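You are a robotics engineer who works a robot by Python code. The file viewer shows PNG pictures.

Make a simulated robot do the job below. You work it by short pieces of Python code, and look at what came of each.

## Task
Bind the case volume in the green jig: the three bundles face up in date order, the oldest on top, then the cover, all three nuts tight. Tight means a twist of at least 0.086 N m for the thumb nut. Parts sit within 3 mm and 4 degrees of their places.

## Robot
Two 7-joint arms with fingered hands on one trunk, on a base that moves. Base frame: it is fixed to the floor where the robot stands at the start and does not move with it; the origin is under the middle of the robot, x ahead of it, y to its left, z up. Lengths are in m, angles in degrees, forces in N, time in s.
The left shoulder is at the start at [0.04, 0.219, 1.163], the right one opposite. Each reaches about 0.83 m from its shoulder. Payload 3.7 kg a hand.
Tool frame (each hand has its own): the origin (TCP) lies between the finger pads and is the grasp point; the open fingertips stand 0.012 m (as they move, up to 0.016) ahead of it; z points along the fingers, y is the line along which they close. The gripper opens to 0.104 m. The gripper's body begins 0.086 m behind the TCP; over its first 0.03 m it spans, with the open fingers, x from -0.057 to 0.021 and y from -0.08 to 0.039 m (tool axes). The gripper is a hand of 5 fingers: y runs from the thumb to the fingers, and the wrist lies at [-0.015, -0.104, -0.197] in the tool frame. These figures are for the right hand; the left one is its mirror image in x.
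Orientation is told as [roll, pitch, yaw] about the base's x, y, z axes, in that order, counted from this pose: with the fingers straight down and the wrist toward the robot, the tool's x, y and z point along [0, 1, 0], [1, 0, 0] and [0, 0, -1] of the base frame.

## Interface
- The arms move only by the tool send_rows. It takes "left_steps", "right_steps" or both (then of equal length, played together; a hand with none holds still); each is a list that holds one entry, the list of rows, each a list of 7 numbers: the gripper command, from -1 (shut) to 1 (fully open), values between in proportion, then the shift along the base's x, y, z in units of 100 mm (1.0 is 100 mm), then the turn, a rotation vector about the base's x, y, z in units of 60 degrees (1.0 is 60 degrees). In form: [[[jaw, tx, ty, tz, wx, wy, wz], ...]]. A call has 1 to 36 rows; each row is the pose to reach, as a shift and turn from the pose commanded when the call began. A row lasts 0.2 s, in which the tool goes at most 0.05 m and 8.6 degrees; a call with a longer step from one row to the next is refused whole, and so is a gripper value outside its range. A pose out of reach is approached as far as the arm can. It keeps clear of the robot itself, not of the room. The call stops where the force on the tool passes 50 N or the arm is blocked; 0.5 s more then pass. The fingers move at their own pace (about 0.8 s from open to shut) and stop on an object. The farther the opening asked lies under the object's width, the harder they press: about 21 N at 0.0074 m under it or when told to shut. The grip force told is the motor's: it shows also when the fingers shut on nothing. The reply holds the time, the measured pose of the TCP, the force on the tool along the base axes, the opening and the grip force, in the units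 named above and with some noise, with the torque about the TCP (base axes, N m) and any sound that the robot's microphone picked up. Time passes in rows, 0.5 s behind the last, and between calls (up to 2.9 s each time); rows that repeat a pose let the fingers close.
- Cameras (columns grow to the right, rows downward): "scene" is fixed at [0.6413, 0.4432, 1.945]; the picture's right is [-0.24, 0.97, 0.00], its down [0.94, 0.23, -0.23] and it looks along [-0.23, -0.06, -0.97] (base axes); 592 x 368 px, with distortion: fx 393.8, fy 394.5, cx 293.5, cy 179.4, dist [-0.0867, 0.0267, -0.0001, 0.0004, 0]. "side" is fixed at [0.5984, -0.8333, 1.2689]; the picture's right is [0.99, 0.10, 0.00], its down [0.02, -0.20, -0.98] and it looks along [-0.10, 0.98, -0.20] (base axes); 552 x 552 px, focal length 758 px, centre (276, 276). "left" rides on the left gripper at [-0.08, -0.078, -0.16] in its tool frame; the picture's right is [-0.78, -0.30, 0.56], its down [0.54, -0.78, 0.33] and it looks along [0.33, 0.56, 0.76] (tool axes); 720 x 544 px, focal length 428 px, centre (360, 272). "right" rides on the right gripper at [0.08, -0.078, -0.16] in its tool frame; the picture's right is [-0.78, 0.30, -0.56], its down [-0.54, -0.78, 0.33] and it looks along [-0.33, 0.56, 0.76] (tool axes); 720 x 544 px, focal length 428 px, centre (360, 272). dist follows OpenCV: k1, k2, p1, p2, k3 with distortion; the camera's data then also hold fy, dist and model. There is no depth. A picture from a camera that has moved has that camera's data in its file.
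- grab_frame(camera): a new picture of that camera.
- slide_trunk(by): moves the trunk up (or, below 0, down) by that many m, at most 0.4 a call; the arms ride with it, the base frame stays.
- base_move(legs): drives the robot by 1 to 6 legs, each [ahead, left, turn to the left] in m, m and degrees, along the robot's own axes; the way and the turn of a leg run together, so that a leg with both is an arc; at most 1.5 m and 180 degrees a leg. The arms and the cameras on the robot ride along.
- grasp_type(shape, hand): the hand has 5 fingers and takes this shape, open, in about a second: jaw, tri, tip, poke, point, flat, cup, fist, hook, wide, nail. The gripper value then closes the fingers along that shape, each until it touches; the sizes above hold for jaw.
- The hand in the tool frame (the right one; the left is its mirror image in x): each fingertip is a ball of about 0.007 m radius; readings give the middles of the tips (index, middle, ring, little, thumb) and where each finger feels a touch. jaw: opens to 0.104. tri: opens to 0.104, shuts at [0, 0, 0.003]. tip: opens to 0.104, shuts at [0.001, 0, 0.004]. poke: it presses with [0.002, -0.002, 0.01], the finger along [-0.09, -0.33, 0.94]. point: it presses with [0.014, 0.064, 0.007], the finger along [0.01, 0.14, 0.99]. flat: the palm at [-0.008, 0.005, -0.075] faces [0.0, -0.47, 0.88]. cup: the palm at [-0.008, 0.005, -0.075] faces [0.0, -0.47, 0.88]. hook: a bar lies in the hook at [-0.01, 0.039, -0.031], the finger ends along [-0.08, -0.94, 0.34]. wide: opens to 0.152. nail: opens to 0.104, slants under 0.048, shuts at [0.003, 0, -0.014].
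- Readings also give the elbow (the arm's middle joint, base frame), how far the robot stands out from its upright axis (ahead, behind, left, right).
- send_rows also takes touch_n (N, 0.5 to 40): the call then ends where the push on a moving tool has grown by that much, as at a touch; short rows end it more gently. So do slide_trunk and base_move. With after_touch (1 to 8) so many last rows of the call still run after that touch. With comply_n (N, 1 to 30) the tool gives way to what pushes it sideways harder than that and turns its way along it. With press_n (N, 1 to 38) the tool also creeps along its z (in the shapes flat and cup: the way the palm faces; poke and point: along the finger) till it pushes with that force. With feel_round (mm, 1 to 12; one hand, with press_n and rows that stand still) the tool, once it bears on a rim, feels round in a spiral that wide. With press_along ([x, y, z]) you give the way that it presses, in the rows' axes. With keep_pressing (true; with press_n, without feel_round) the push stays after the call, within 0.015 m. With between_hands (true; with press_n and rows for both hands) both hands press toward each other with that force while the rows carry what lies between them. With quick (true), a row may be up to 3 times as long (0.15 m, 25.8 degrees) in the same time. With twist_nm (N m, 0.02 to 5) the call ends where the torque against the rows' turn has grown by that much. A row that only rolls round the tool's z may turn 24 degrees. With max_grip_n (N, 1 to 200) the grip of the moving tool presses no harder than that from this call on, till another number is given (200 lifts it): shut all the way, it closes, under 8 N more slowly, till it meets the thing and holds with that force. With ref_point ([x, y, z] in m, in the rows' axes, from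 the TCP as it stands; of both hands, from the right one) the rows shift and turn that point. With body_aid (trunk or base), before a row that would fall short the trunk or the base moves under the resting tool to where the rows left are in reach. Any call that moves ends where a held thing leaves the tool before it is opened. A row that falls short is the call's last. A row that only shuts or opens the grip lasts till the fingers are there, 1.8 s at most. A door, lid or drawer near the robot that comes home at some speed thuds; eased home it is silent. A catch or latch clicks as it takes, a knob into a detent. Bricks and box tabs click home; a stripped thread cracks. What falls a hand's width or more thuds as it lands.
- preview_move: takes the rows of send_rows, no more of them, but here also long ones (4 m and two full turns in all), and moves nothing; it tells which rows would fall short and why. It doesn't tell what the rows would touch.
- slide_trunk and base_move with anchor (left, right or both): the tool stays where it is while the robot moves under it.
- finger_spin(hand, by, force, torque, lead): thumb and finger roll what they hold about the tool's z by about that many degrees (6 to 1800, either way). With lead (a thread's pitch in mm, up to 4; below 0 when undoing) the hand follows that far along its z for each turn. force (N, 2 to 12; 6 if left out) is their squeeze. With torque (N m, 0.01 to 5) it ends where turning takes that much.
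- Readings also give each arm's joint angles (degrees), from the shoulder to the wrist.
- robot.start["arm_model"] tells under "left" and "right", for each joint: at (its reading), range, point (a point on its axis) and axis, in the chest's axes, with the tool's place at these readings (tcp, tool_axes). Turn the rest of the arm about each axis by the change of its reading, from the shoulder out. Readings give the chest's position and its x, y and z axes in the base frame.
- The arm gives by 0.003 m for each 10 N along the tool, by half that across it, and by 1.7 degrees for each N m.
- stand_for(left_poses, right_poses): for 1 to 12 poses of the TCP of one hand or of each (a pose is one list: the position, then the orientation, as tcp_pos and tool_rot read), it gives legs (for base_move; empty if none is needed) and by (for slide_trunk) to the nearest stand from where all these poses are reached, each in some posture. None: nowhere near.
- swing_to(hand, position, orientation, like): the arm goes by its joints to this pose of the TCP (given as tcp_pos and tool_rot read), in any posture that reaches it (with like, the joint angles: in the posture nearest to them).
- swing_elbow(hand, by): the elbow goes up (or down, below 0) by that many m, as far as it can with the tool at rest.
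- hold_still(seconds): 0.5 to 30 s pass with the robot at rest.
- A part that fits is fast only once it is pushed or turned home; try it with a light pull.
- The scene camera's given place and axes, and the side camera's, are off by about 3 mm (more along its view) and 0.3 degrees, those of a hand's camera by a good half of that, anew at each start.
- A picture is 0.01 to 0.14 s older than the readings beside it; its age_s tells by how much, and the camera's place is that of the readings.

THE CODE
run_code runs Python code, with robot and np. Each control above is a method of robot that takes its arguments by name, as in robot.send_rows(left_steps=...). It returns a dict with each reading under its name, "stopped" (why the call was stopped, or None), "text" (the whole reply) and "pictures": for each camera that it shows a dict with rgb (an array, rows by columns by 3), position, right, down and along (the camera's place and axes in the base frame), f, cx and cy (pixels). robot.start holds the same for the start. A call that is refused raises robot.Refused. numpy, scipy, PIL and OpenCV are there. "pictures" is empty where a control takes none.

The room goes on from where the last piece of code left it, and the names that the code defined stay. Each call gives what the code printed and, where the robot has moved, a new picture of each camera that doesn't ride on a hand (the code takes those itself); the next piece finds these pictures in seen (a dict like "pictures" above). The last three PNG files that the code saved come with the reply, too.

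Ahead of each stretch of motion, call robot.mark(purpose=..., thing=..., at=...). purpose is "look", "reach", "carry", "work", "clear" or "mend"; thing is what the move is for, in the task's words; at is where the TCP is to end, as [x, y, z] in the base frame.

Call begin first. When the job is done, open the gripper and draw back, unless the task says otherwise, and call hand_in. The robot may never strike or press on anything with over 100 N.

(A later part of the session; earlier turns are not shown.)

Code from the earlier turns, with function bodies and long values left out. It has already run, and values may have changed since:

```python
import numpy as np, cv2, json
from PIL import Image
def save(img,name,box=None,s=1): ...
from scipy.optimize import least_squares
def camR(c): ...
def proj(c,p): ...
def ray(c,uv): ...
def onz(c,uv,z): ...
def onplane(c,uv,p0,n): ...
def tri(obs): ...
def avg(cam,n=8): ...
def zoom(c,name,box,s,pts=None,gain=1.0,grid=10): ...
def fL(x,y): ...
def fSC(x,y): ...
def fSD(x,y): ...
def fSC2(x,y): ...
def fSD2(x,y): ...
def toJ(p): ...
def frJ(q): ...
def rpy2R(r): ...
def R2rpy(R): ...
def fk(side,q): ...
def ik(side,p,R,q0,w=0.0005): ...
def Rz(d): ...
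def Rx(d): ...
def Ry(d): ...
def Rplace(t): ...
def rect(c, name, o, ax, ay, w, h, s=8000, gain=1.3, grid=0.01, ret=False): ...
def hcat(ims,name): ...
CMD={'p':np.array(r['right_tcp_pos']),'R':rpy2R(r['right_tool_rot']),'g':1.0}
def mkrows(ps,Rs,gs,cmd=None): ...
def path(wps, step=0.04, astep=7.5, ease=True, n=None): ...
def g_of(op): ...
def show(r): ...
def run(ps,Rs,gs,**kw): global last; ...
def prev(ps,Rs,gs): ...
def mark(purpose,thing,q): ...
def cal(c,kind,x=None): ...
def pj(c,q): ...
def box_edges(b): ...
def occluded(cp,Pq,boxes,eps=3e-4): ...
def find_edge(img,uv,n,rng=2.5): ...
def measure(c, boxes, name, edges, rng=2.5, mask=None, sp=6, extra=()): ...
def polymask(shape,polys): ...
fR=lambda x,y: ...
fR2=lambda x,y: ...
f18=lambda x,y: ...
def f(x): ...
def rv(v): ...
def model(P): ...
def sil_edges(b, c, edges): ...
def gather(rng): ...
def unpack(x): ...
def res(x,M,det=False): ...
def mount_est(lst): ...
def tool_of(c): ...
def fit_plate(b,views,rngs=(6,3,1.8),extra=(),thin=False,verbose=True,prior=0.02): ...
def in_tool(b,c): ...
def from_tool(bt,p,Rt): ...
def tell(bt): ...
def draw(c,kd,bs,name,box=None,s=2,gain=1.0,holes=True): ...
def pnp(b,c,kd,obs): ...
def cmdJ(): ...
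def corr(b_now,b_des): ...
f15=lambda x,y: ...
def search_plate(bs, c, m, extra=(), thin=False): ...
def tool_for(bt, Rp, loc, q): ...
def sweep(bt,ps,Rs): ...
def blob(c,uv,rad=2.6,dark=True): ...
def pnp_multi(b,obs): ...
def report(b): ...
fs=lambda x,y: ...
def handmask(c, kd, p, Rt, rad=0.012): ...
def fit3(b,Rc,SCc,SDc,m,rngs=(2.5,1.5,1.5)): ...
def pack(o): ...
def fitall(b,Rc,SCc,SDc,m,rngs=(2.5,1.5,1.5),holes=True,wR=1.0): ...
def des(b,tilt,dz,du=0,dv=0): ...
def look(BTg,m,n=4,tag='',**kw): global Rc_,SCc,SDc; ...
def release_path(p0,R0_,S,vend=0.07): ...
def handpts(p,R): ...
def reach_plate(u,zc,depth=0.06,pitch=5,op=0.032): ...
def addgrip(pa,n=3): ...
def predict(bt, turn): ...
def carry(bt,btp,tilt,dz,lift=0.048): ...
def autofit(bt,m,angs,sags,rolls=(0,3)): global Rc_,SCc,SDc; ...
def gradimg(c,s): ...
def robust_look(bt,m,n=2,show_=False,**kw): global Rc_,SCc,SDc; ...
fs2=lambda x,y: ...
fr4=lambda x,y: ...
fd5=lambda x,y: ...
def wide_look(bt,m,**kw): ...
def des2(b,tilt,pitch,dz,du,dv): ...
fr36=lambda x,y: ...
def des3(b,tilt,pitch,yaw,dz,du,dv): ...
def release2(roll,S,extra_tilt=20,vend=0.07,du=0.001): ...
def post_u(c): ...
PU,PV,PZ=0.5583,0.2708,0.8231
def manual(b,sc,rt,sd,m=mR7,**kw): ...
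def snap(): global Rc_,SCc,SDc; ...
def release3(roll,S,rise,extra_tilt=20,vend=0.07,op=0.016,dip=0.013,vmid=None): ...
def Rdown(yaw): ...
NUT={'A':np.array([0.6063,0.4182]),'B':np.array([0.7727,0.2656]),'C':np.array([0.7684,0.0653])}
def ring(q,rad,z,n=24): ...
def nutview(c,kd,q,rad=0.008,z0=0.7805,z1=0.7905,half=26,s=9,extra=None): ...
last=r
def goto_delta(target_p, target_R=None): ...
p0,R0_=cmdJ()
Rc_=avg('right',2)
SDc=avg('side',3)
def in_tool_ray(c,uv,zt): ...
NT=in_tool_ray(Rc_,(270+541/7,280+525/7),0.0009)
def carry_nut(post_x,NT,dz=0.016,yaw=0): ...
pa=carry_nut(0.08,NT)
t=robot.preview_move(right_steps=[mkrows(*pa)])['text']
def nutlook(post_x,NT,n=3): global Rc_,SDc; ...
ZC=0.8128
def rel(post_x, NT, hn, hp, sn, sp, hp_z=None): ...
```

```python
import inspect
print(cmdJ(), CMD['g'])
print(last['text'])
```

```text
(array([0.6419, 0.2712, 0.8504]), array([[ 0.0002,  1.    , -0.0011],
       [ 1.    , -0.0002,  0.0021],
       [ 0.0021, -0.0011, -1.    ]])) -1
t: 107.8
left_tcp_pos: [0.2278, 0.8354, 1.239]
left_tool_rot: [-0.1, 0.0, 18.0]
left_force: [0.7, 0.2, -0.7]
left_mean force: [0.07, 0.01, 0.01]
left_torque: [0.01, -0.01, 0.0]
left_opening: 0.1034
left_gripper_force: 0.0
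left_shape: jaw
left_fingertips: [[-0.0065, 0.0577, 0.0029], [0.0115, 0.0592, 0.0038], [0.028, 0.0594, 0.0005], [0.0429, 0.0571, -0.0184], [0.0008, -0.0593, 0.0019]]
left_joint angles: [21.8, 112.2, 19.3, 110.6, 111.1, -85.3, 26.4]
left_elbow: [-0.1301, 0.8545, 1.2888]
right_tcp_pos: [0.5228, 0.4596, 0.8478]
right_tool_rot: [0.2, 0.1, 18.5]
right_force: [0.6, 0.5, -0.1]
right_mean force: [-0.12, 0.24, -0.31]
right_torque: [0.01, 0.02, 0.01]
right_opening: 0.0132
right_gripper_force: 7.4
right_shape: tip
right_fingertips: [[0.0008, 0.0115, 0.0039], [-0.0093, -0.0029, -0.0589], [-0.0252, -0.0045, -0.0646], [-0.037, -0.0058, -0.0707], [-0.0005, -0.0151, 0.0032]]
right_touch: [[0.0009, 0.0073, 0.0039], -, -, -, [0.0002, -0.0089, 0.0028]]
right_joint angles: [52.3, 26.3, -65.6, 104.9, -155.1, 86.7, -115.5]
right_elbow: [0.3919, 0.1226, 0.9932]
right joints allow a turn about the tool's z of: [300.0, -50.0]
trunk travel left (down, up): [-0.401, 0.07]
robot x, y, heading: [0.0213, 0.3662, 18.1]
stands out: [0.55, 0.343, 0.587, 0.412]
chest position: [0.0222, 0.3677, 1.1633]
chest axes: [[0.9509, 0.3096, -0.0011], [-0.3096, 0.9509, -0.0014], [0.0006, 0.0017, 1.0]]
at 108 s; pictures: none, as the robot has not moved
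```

```python
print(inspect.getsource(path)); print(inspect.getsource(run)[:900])
nutlook(0.08,NT,n=6)
Image.fromarray(Rc_['rgb']).save('c.png')
```

```text
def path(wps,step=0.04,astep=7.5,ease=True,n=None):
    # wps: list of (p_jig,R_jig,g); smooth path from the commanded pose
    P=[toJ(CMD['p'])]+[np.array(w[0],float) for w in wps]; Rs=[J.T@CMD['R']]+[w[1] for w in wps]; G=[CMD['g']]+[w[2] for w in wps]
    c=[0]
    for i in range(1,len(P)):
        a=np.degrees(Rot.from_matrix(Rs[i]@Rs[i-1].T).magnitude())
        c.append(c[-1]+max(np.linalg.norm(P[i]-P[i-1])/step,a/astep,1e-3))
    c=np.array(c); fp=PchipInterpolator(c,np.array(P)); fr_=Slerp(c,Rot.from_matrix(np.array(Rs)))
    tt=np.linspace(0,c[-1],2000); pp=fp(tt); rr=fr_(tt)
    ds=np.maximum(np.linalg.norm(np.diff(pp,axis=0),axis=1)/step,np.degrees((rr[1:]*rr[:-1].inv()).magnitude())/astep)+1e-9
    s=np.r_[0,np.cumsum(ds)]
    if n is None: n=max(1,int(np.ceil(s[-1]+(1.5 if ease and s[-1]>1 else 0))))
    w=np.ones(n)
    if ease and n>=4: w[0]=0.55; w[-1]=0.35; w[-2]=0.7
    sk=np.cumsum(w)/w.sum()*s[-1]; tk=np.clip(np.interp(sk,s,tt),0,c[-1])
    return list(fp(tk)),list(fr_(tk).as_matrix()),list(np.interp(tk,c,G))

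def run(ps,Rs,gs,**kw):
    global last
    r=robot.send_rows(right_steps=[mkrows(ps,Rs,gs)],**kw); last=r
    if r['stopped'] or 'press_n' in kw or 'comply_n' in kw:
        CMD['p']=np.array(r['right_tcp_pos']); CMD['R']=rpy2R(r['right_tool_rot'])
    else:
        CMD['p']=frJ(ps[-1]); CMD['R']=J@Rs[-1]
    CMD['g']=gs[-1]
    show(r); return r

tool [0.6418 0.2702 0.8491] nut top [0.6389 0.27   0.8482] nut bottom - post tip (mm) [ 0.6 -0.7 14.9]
at 108 s; pictures: a.png, b.png, c.png
```

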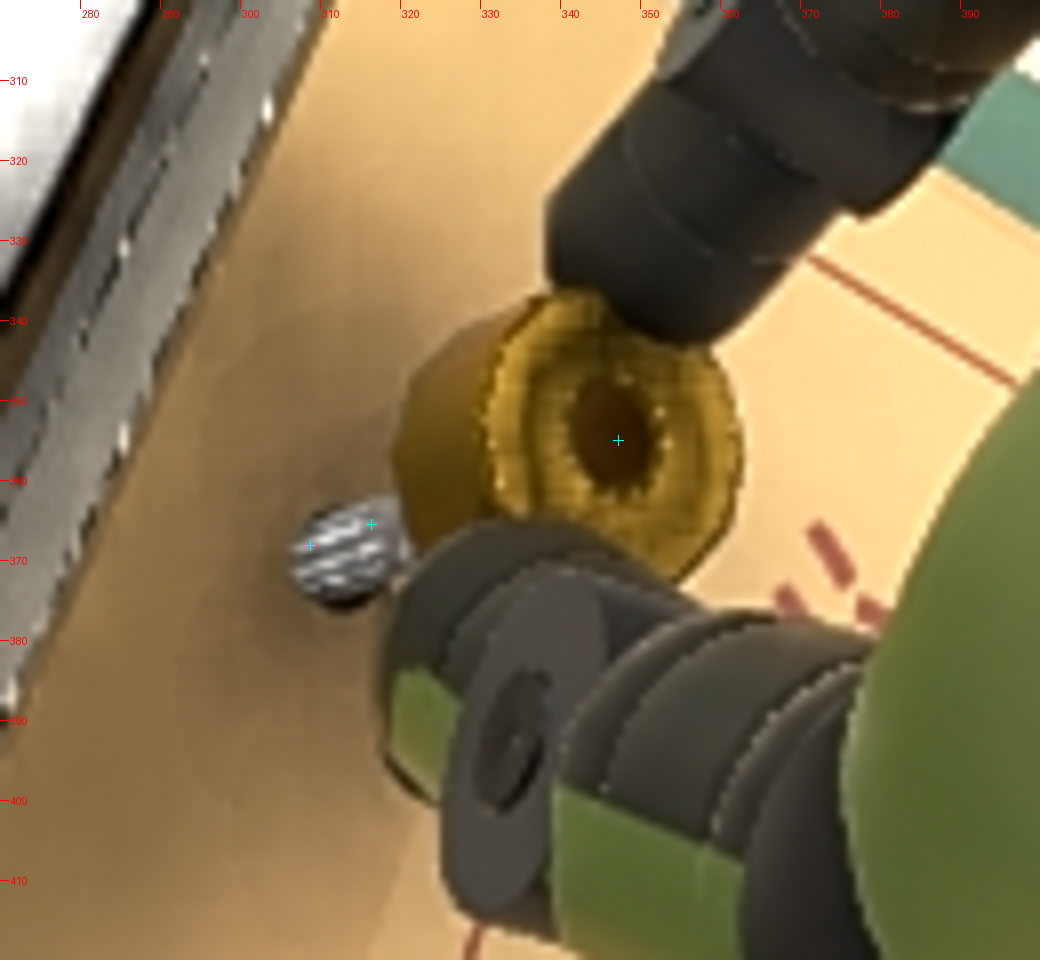

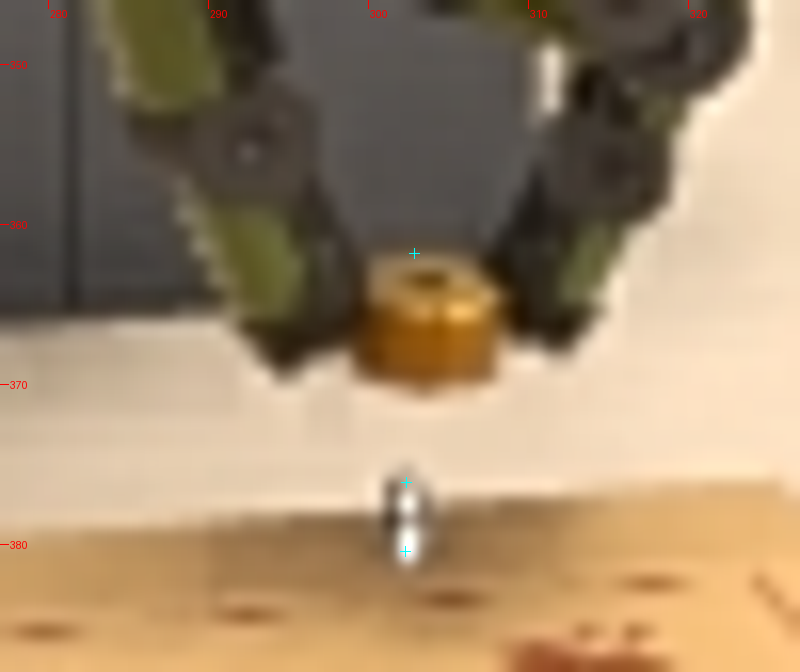

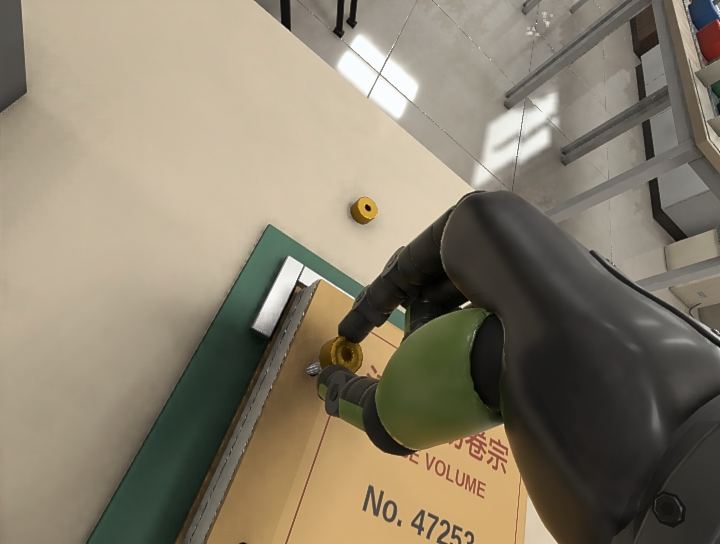

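```python
p0,R0_=cmdJ()
d=np.array([-0.0023,-0.0003,-0.0090])
mark('carry','first nut',p0+d+[0,0,-0.004])
ps=[p0+d*np.array([0.6,0.6,0.4]),p0+d*np.array([1,1,0.8]),p0+d,p0+d]
r=run(ps,[R0_]*4,[-1]*4)
nutlook(0.08,NT,n=5)
```

```text
t 108.7 stopped None | tcpJ [0.6397 0.2702 0.8392] rot [0.3, 0.1, 18.5] elbowJ [ 0.41 -0.01  0.99]
   {'force': [0.8, -0.2, 0.2], 'torque': [-0.04, 0.03, 0.0], 'opening': 0.0132, 'gripper_force': 7.6, 'joint angles': [51.5, 26.5, -66.2, 104.8, -155.9, 86.0, -115.0]}
   right_fingertips: [[0.0008, 0.0115, 0.0039], [-0.0093, -0.0029, -0.0589], [-0.0252, -0.0045, -0.0646], [-0.037, -0.0058, -0.0707], [-0.0005, -0.0151, 0.0032]]
   right_touch: [[0.0012, 0.0074, 0.0034], -, -, -, [0.0002, -0.0089, 0.0031]]
   right joints allow a turn about the tool's z of: [300.0, -50.0]
   chest position: [0.0222, 0.3677, 1.1633]
tool [0.6399 0.2695 0.8398] nut top [0.637  0.2694 0.8389] nut bottom - post tip (mm) [-1.3 -1.3  5.6]
at 109 s; pictures: scene, side, a.png, b.png
```

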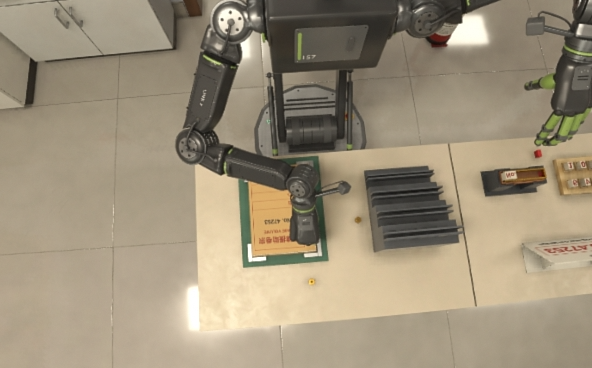

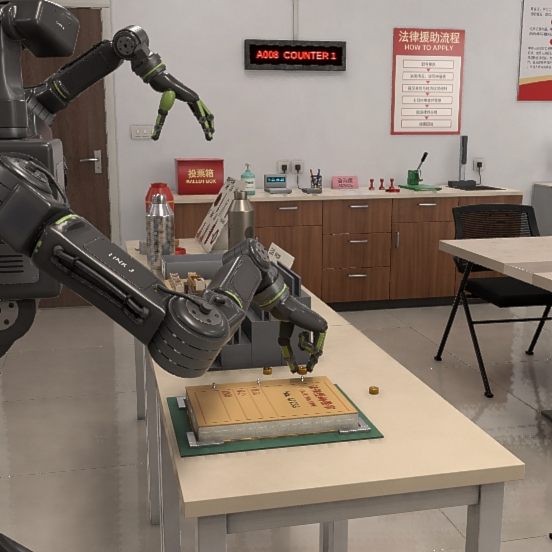

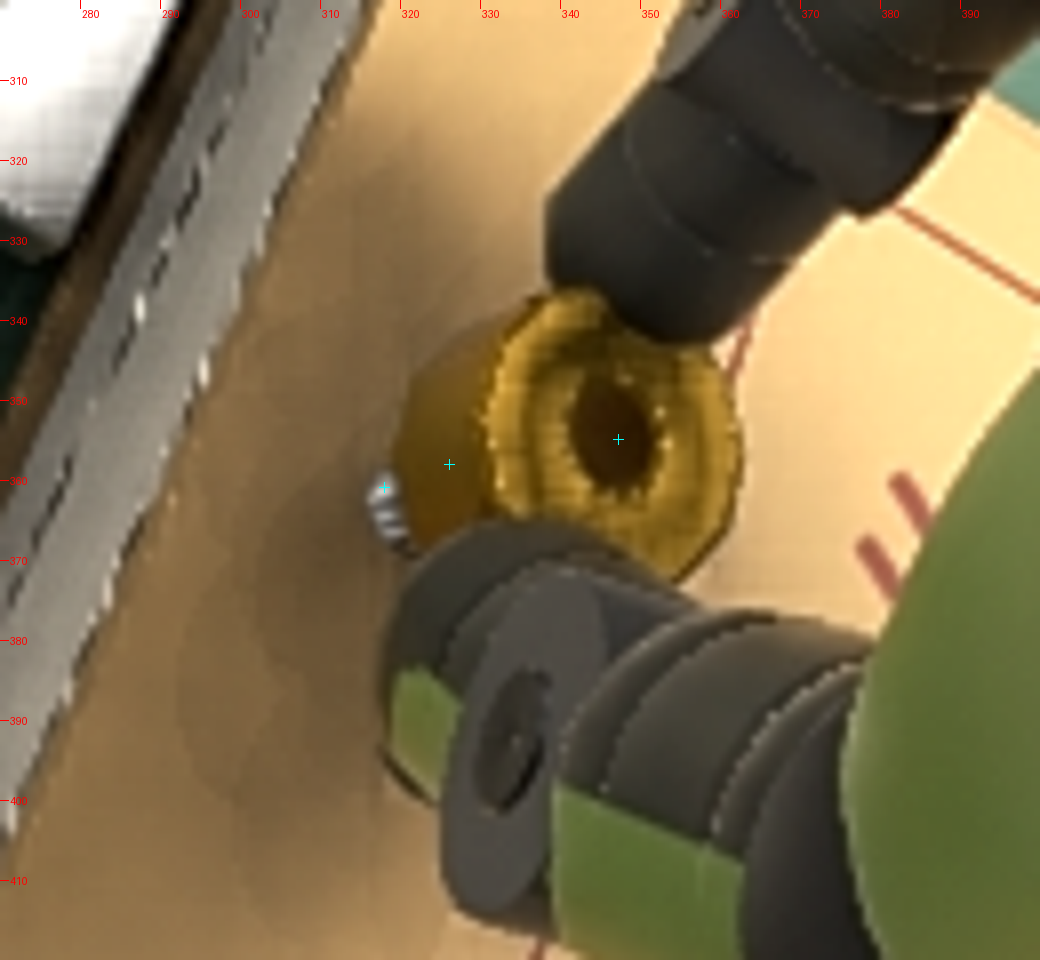

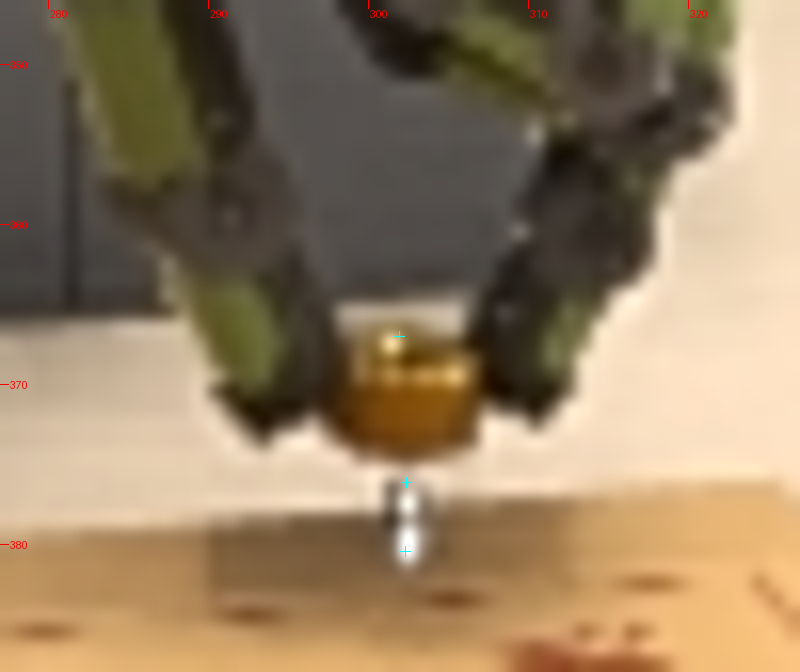

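```python
p0,R0_=cmdJ()
mark('carry','first nut',p0+[0,0,-0.005])
ps=[p0+[-0.0002,0.0002,-z] for z in (0.0015,0.003,0.0042,0.0054,0.0066,0.0078,0.009,0.010)]
r=run(ps,[R0_]*len(ps),[-1]*len(ps),touch_n=2.0)
nutlook(0.08,NT,n=5)
```

```text
t 110.7 stopped None | tcpJ [0.6404 0.2714 0.8296] rot [0.3, 0.1, 18.5] elbowJ [ 0.41 -0.01  0.99]
   {'force': [0.7, 0.4, -1.0], 'torque': [0.03, 0.0, 0.0], 'opening': 0.0132, 'gripper_force': 8.5, 'joint angles': [50.8, 26.5, -66.8, 104.1, -156.7, 84.8, -114.7]}
   right_fingertips: [[0.0008, 0.0115, 0.0039], [-0.0093, -0.0029, -0.0589], [-0.0252, -0.0045, -0.0646], [-0.037, -0.0058, -0.0707], [-0.0005, -0.0151, 0.0032]]
   right_touch: [[0.0015, 0.0071, 0.0049], -, -, -, [0.0, -0.0089, 0.0034]]
   right joints allow a turn about the tool's z of: [300.0, -50.0]
   chest position: [0.0222, 0.3677, 1.1633]
tool [0.6403 0.2708 0.8311] nut top [0.6374 0.2707 0.8302] nut bottom - post tip (mm) [-0.9 -0.1 -3.1]
at 111 s; pictures: scene, side, a.png, b.png
```

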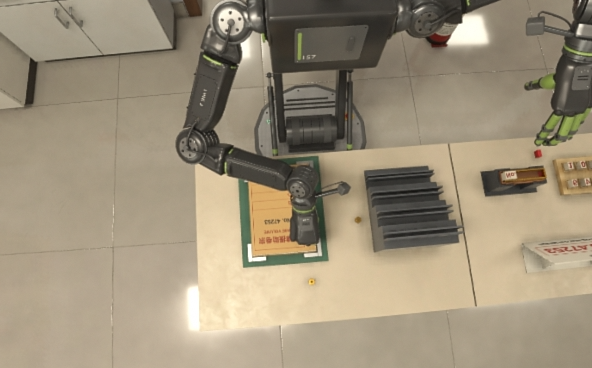

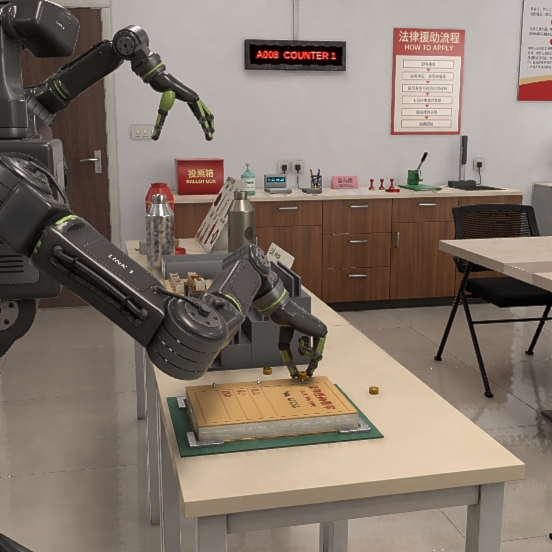

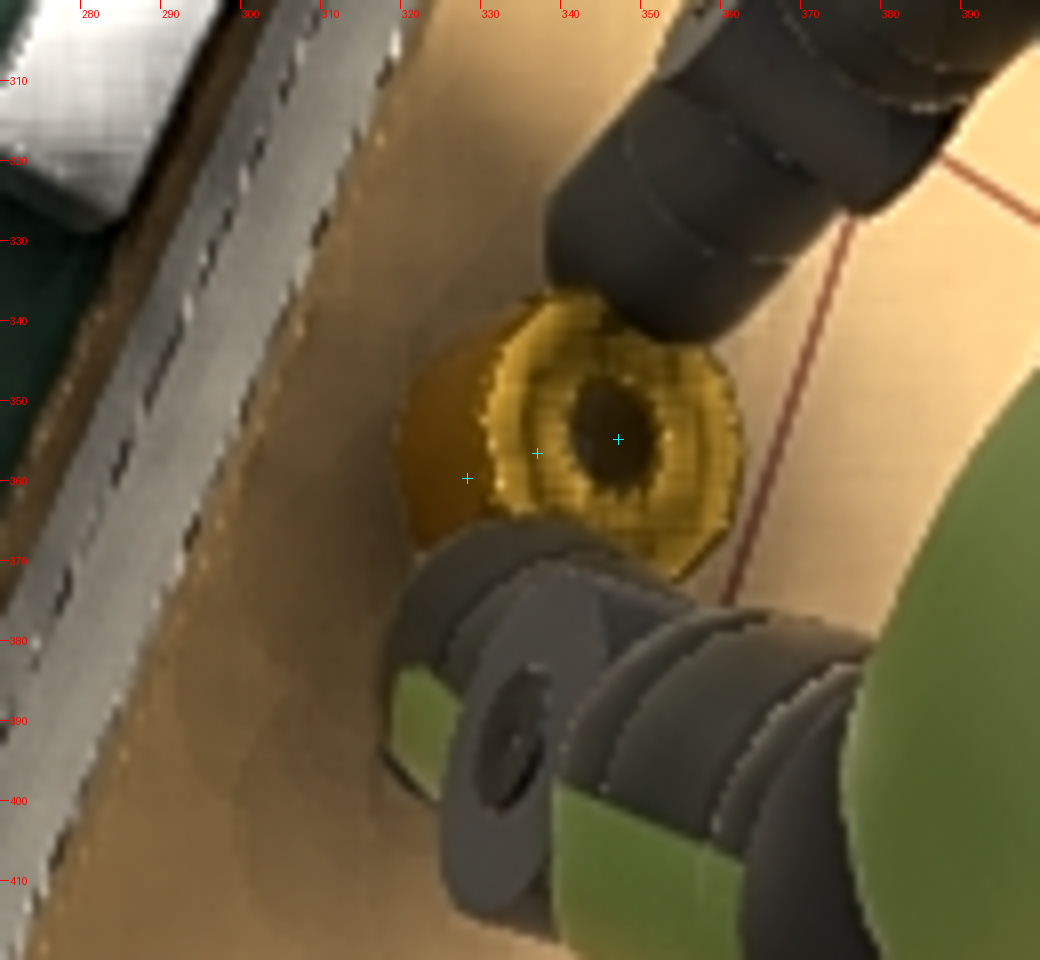

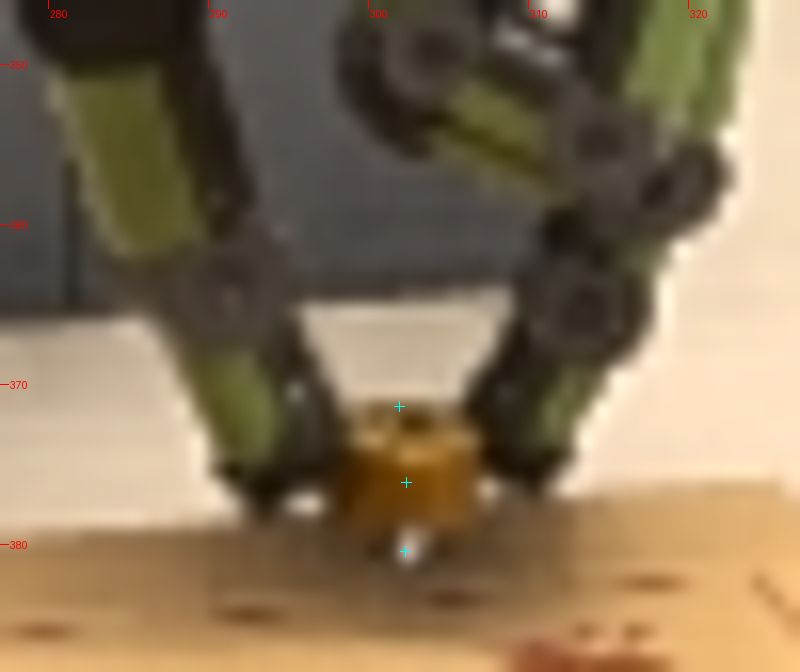

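```python
p0,R0_=cmdJ()
ps=[p0+[0,0,-z] for z in (0.001,0.002,0.003,0.004,0.005,0.006,0.007)]
r=run(ps,[R0_]*len(ps),[-1]*len(ps),touch_n=2.0)
nutlook(0.08,NT,n=5)
```

```text
t 112.0 stopped stopped in row 4 (right hand): the force on the tool changed by as much as was asked; the commanded pose now lies on the row's line, as far along as the tool got | tcpJ [0.6406 0.2702 0.828 ] rot [0.3, 0.1, 18.5] elbowJ [ 0.41 -0.01  0.99]
   {'force': [0.8, 0.6, 1.7], 'torque': [0.01, -0.02, 0.01], 'opening': 0.013, 'gripper_force': 7.7, 'joint angles': [50.8, 26.5, -66.9, 104.0, -156.8, 84.5, -114.6]}
   right_fingertips: [[0.0008, 0.0115, 0.0039], [-0.0093, -0.0029, -0.0589], [-0.0252, -0.0045, -0.0646], [-0.037, -0.0058, -0.0707], [-0.0005, -0.0151, 0.0032]]
   right_touch: [[0.0006, 0.0082, 0.0041], -, -, -, [-0.0001, -0.0088, 0.003]]
   right joints allow a turn about the tool's z of: [300.0, -50.0]
   chest position: [0.0222, 0.3677, 1.1633]
   stopped in row 4 (right hand): the force on the tool changed by as much as was asked; the commanded pose now lies on the row's line, as far along as the tool got
tool [0.6397 0.2703 0.8294] nut top [0.6368 0.2701 0.8285] nut bottom - post tip (mm) [-1.5 -0.6 -4.8]
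at 112 s; pictures: scene, side, a.png, b.png
```

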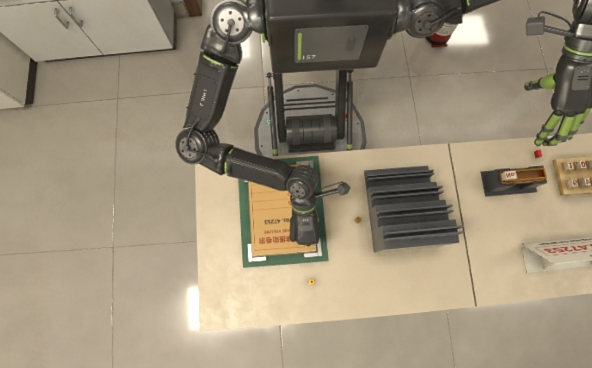

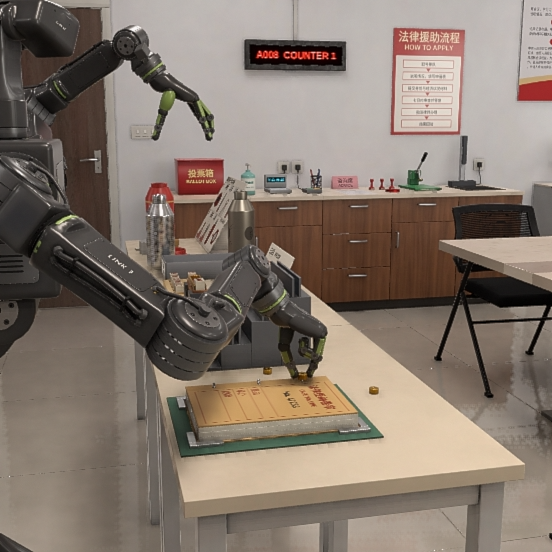

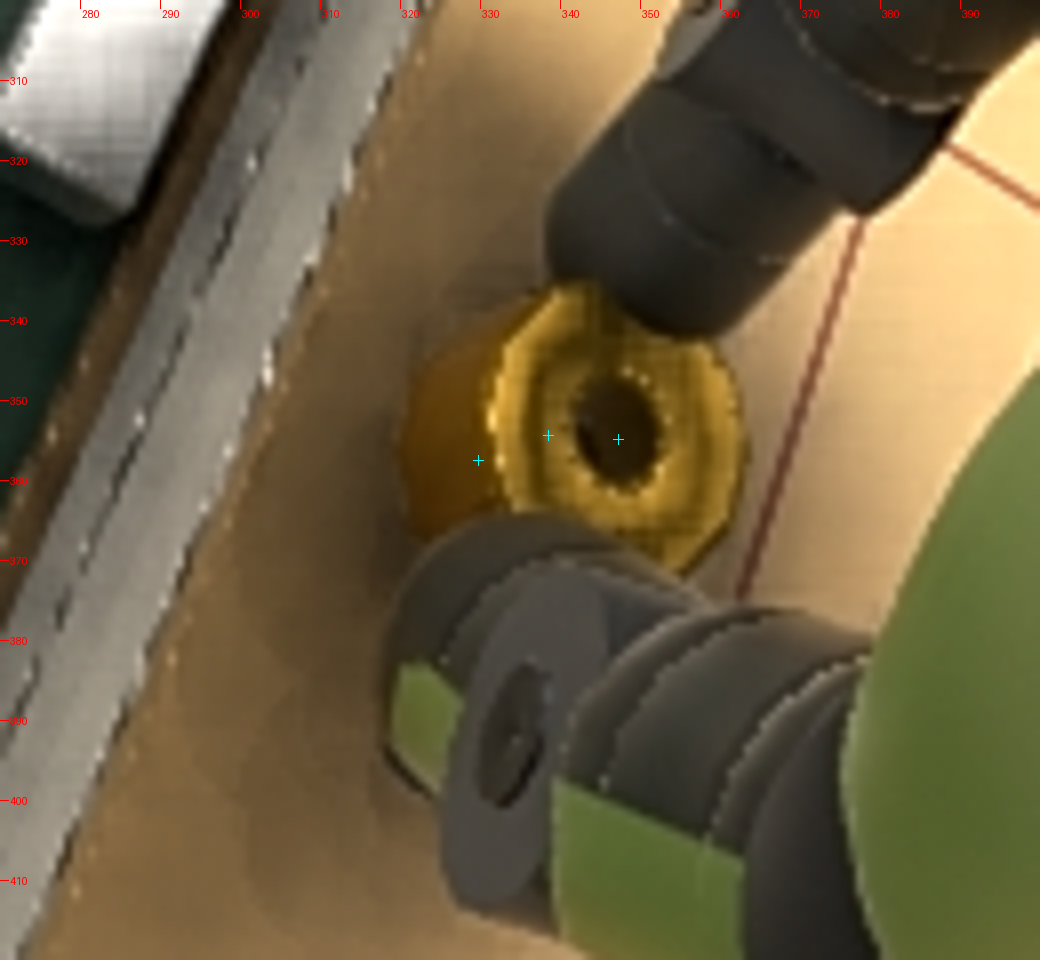

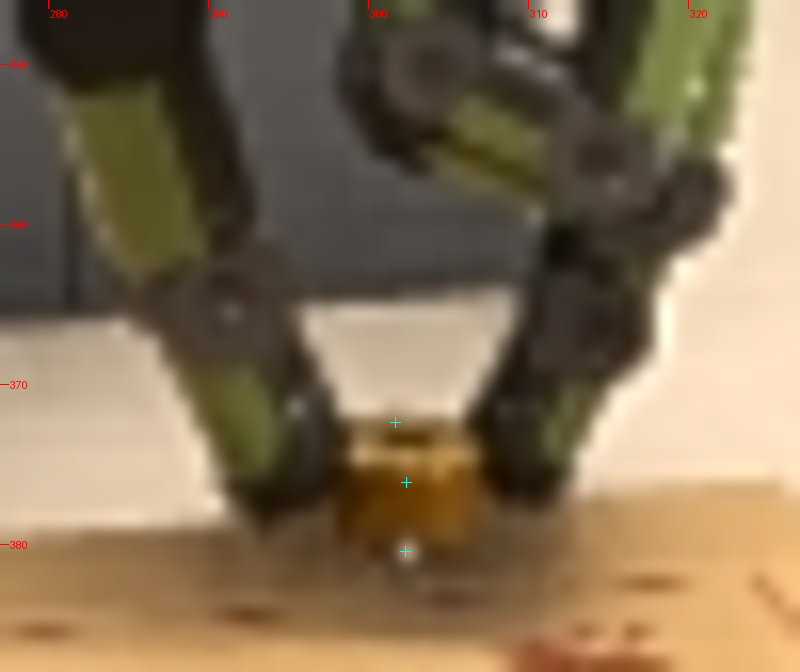

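```python
def sync(r,g=None):
    global last
    last=r
    CMD['p']=np.array(r['right_tcp_pos']); CMD['R']=rpy2R(r['right_tool_rot']); CMD['g']=g_of(r['right_opening']) if g is None else g
    show(r)
p0,R0_=cmdJ()
mark('work','first nut',p0+[0,0,-0.003])
r=robot.finger_spin(hand='right',by=720,force=7,torque=0.12,lead=0.9); sync(r)
nutlook(0.08,NT,n=5)
```

```text
t 146.1 stopped None | tcpJ [0.6389 0.271  0.8274] rot [0.3, 0.1, 18.5] elbowJ [ 0.4  -0.01  0.99]
   {'force': [0.2, -0.3, -0.4], 'torque': [0.01, 0.01, 0.0], 'opening': 0.0175, 'gripper_force': 0.0, 'joint angles': [50.6, 26.5, -67.1, 103.8, -157.0, 84.3, -114.6]}
   right_fingertips: [[0.0065, 0.0149, 0.0042], [-0.0097, -0.0039, -0.0518], [-0.0245, -0.0046, -0.059], [-0.0367, -0.0067, -0.065], [-0.0057, -0.0176, 0.003]]
   chest position: [0.0222, 0.3677, 1.1633]
   fingers rolled: 730.0
   strokes: 17
tool [0.6391 0.2705 0.8274] nut top [0.6362 0.2704 0.8265] nut bottom - post tip (mm) [-2.1 -0.4 -6.8]
at 146 s; pictures: scene, side, a.png, b.png
```

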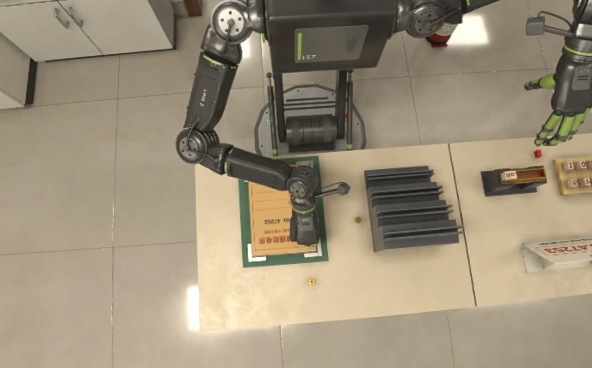

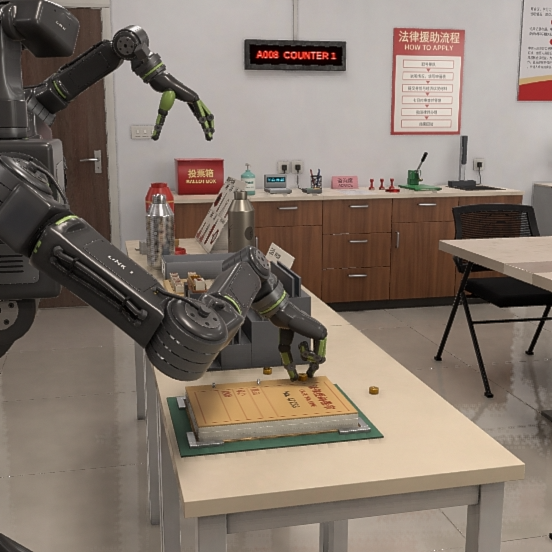

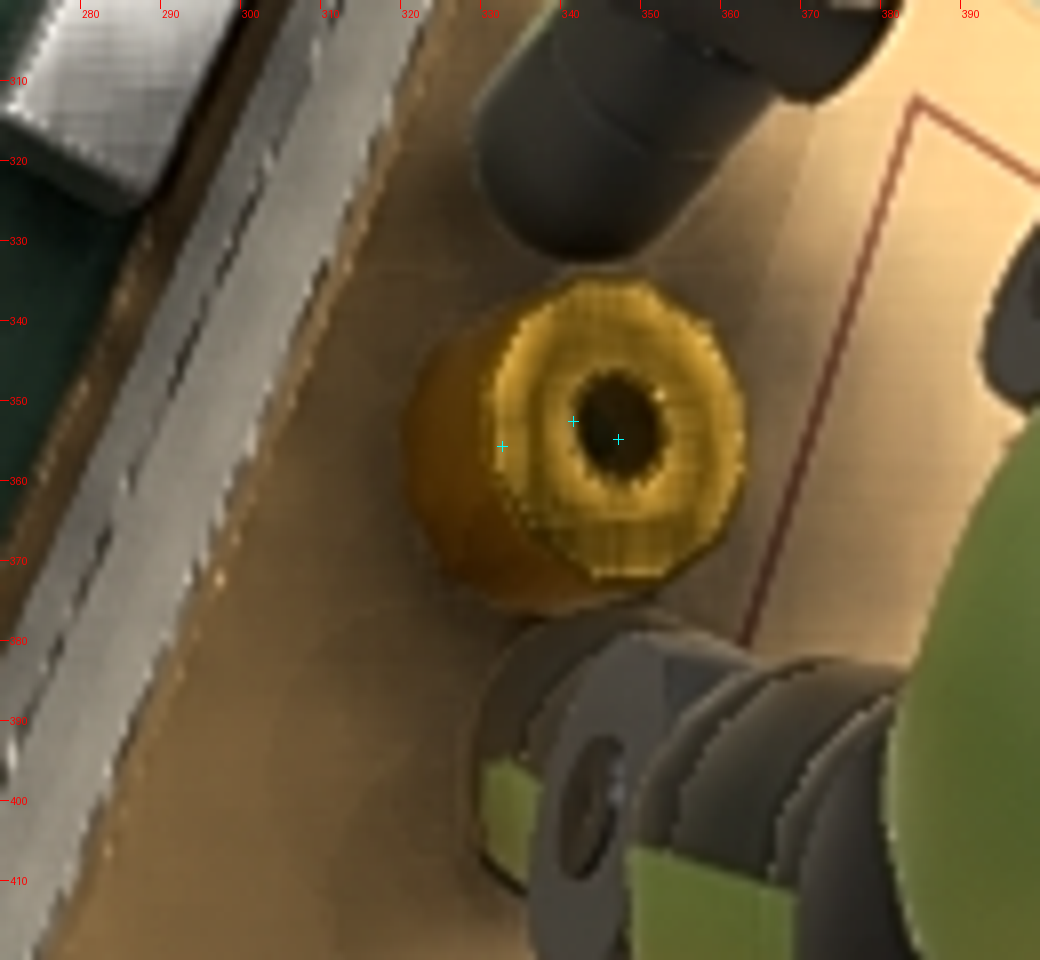

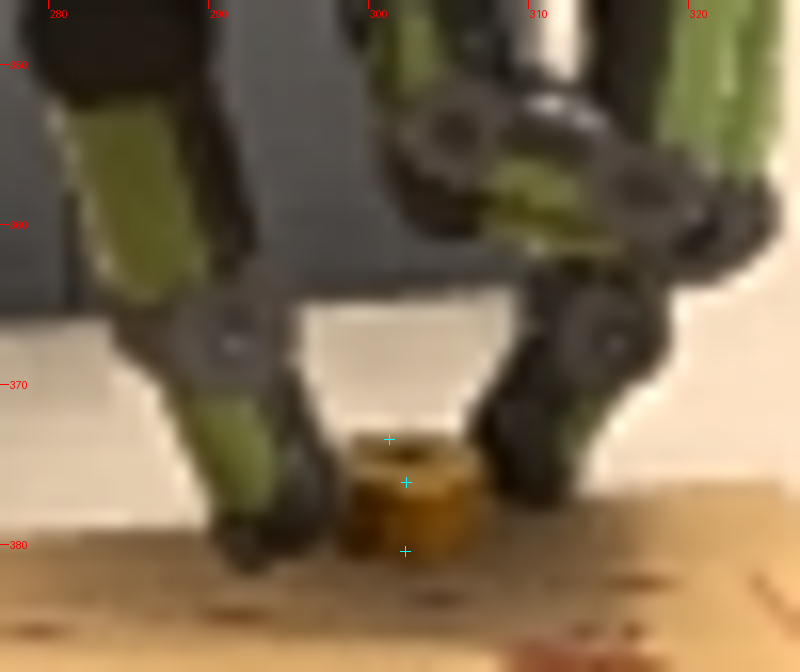

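```python
r=robot.finger_spin(hand='right',by=900,force=7,torque=0.12,lead=0.9); sync(r)
nutlook(0.08,NT,n=5)
```

```text
t 189.7 stopped the twist at the wrist rose to the torque asked for | tcpJ [0.6407 0.2703 0.8253] rot [0.1, -0.3, 0.3] elbowJ [0.43 0.01 1.01]
   {'force': [-0.3, -0.3, 0.5], 'torque': [-0.02, -0.01, 0.0], 'opening': 0.0211, 'gripper_force': 0.1, 'joint angles': [58.5, 23.0, -77.5, 100.5, -155.9, 93.8, -91.6]}
   right_mean force: [0.16, -0.39, 0.62]
   right_fingertips: [[0.0011, 0.0138, 0.0045], [-0.0077, -0.0027, -0.0589], [-0.0248, -0.004, -0.0659], [-0.0376, -0.0064, -0.071], [-0.0036, -0.0185, 0.0021]]
   chest position: [0.0222, 0.3679, 1.1633]
   fingers rolled: 533.0
   strokes: 13
   stopped: the twist at the wrist rose to the torque asked for
tool [0.6399 0.2689 0.8259] nut top [0.6371 0.2696 0.825 ] nut bottom - post tip (mm) [-1.1 -1.2 -8.3]
at 190 s; pictures: scene, side, a.png, b.png
```

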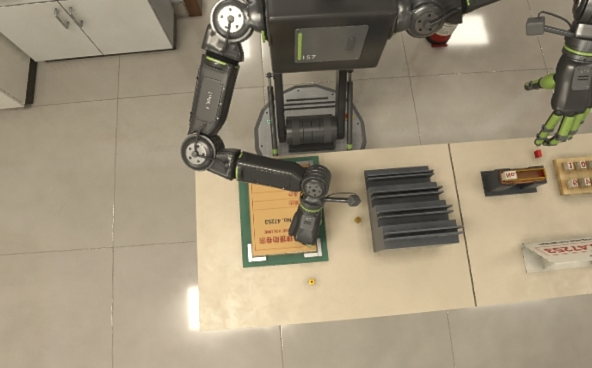

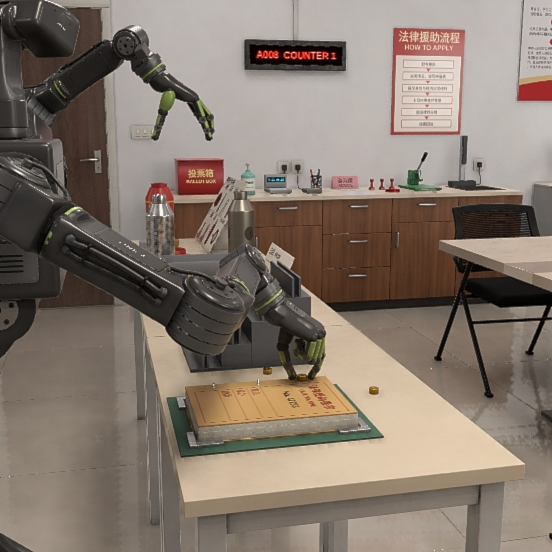

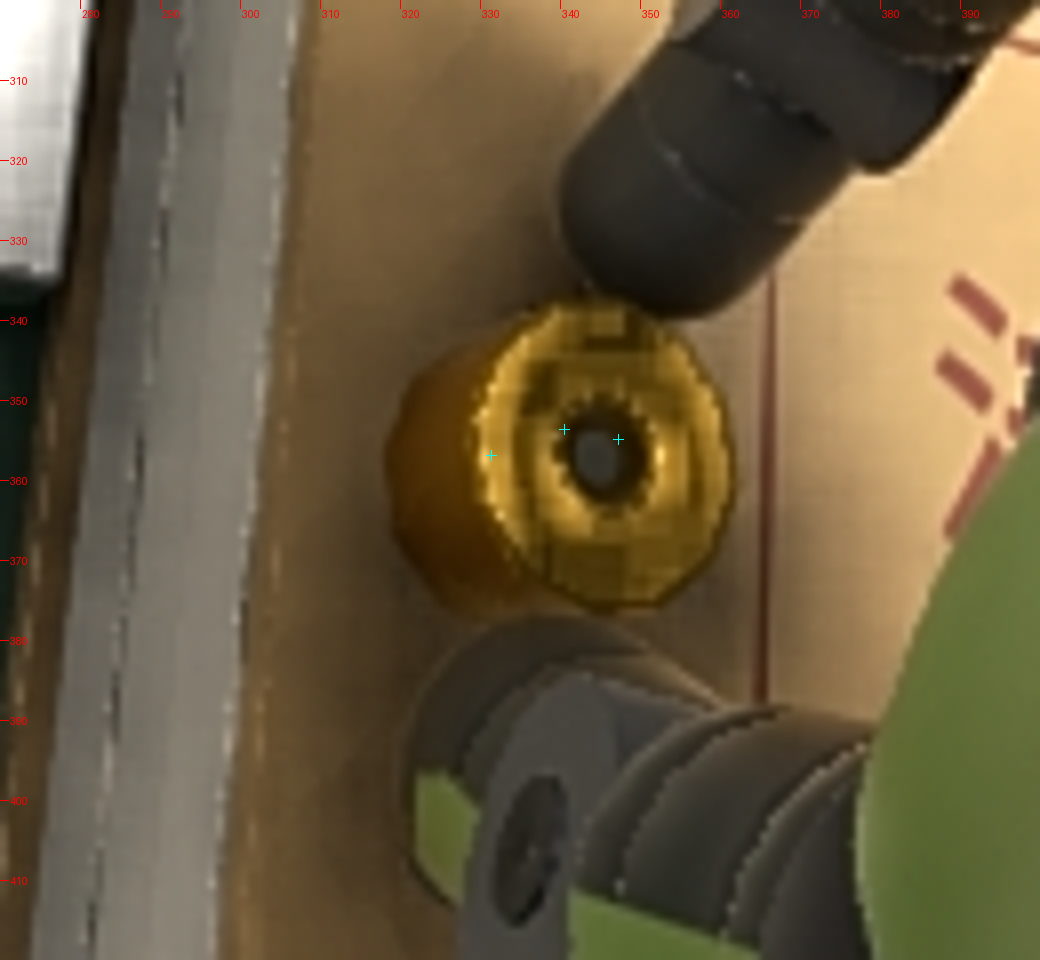

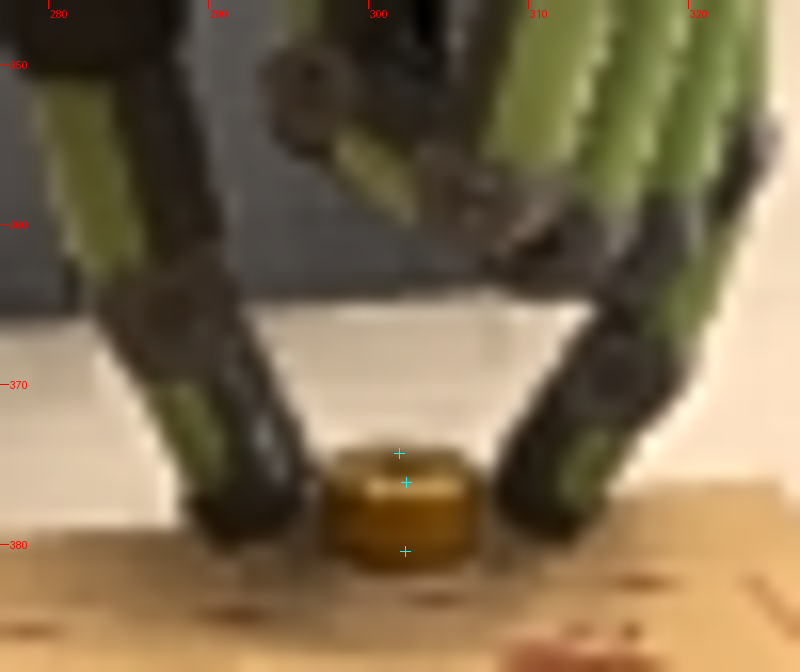

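```python
print(post_u(SDc)); print(NUT)
S_=avg('scene',6)
zoom(S_,'a.png',(225,145,385,300),6,gain=1.0)
Image.fromarray(Rc_['rgb']).save('b.png')
print(pj(cal(Rc_,'right'),[0.7727,0.2656,0.7915]))
zoom(SDc,'c.png',(160,355,400,465),5)
```

```text
[-0.8324 -0.5235  1.7103]
{'A': array([0.6063, 0.4182]), 'B': array([0.7727, 0.2656]), 'C': array([0.768 , 0.0664])}
[[334.7341 157.2269]]
at 190 s; pictures: a.png, b.png, c.png
```

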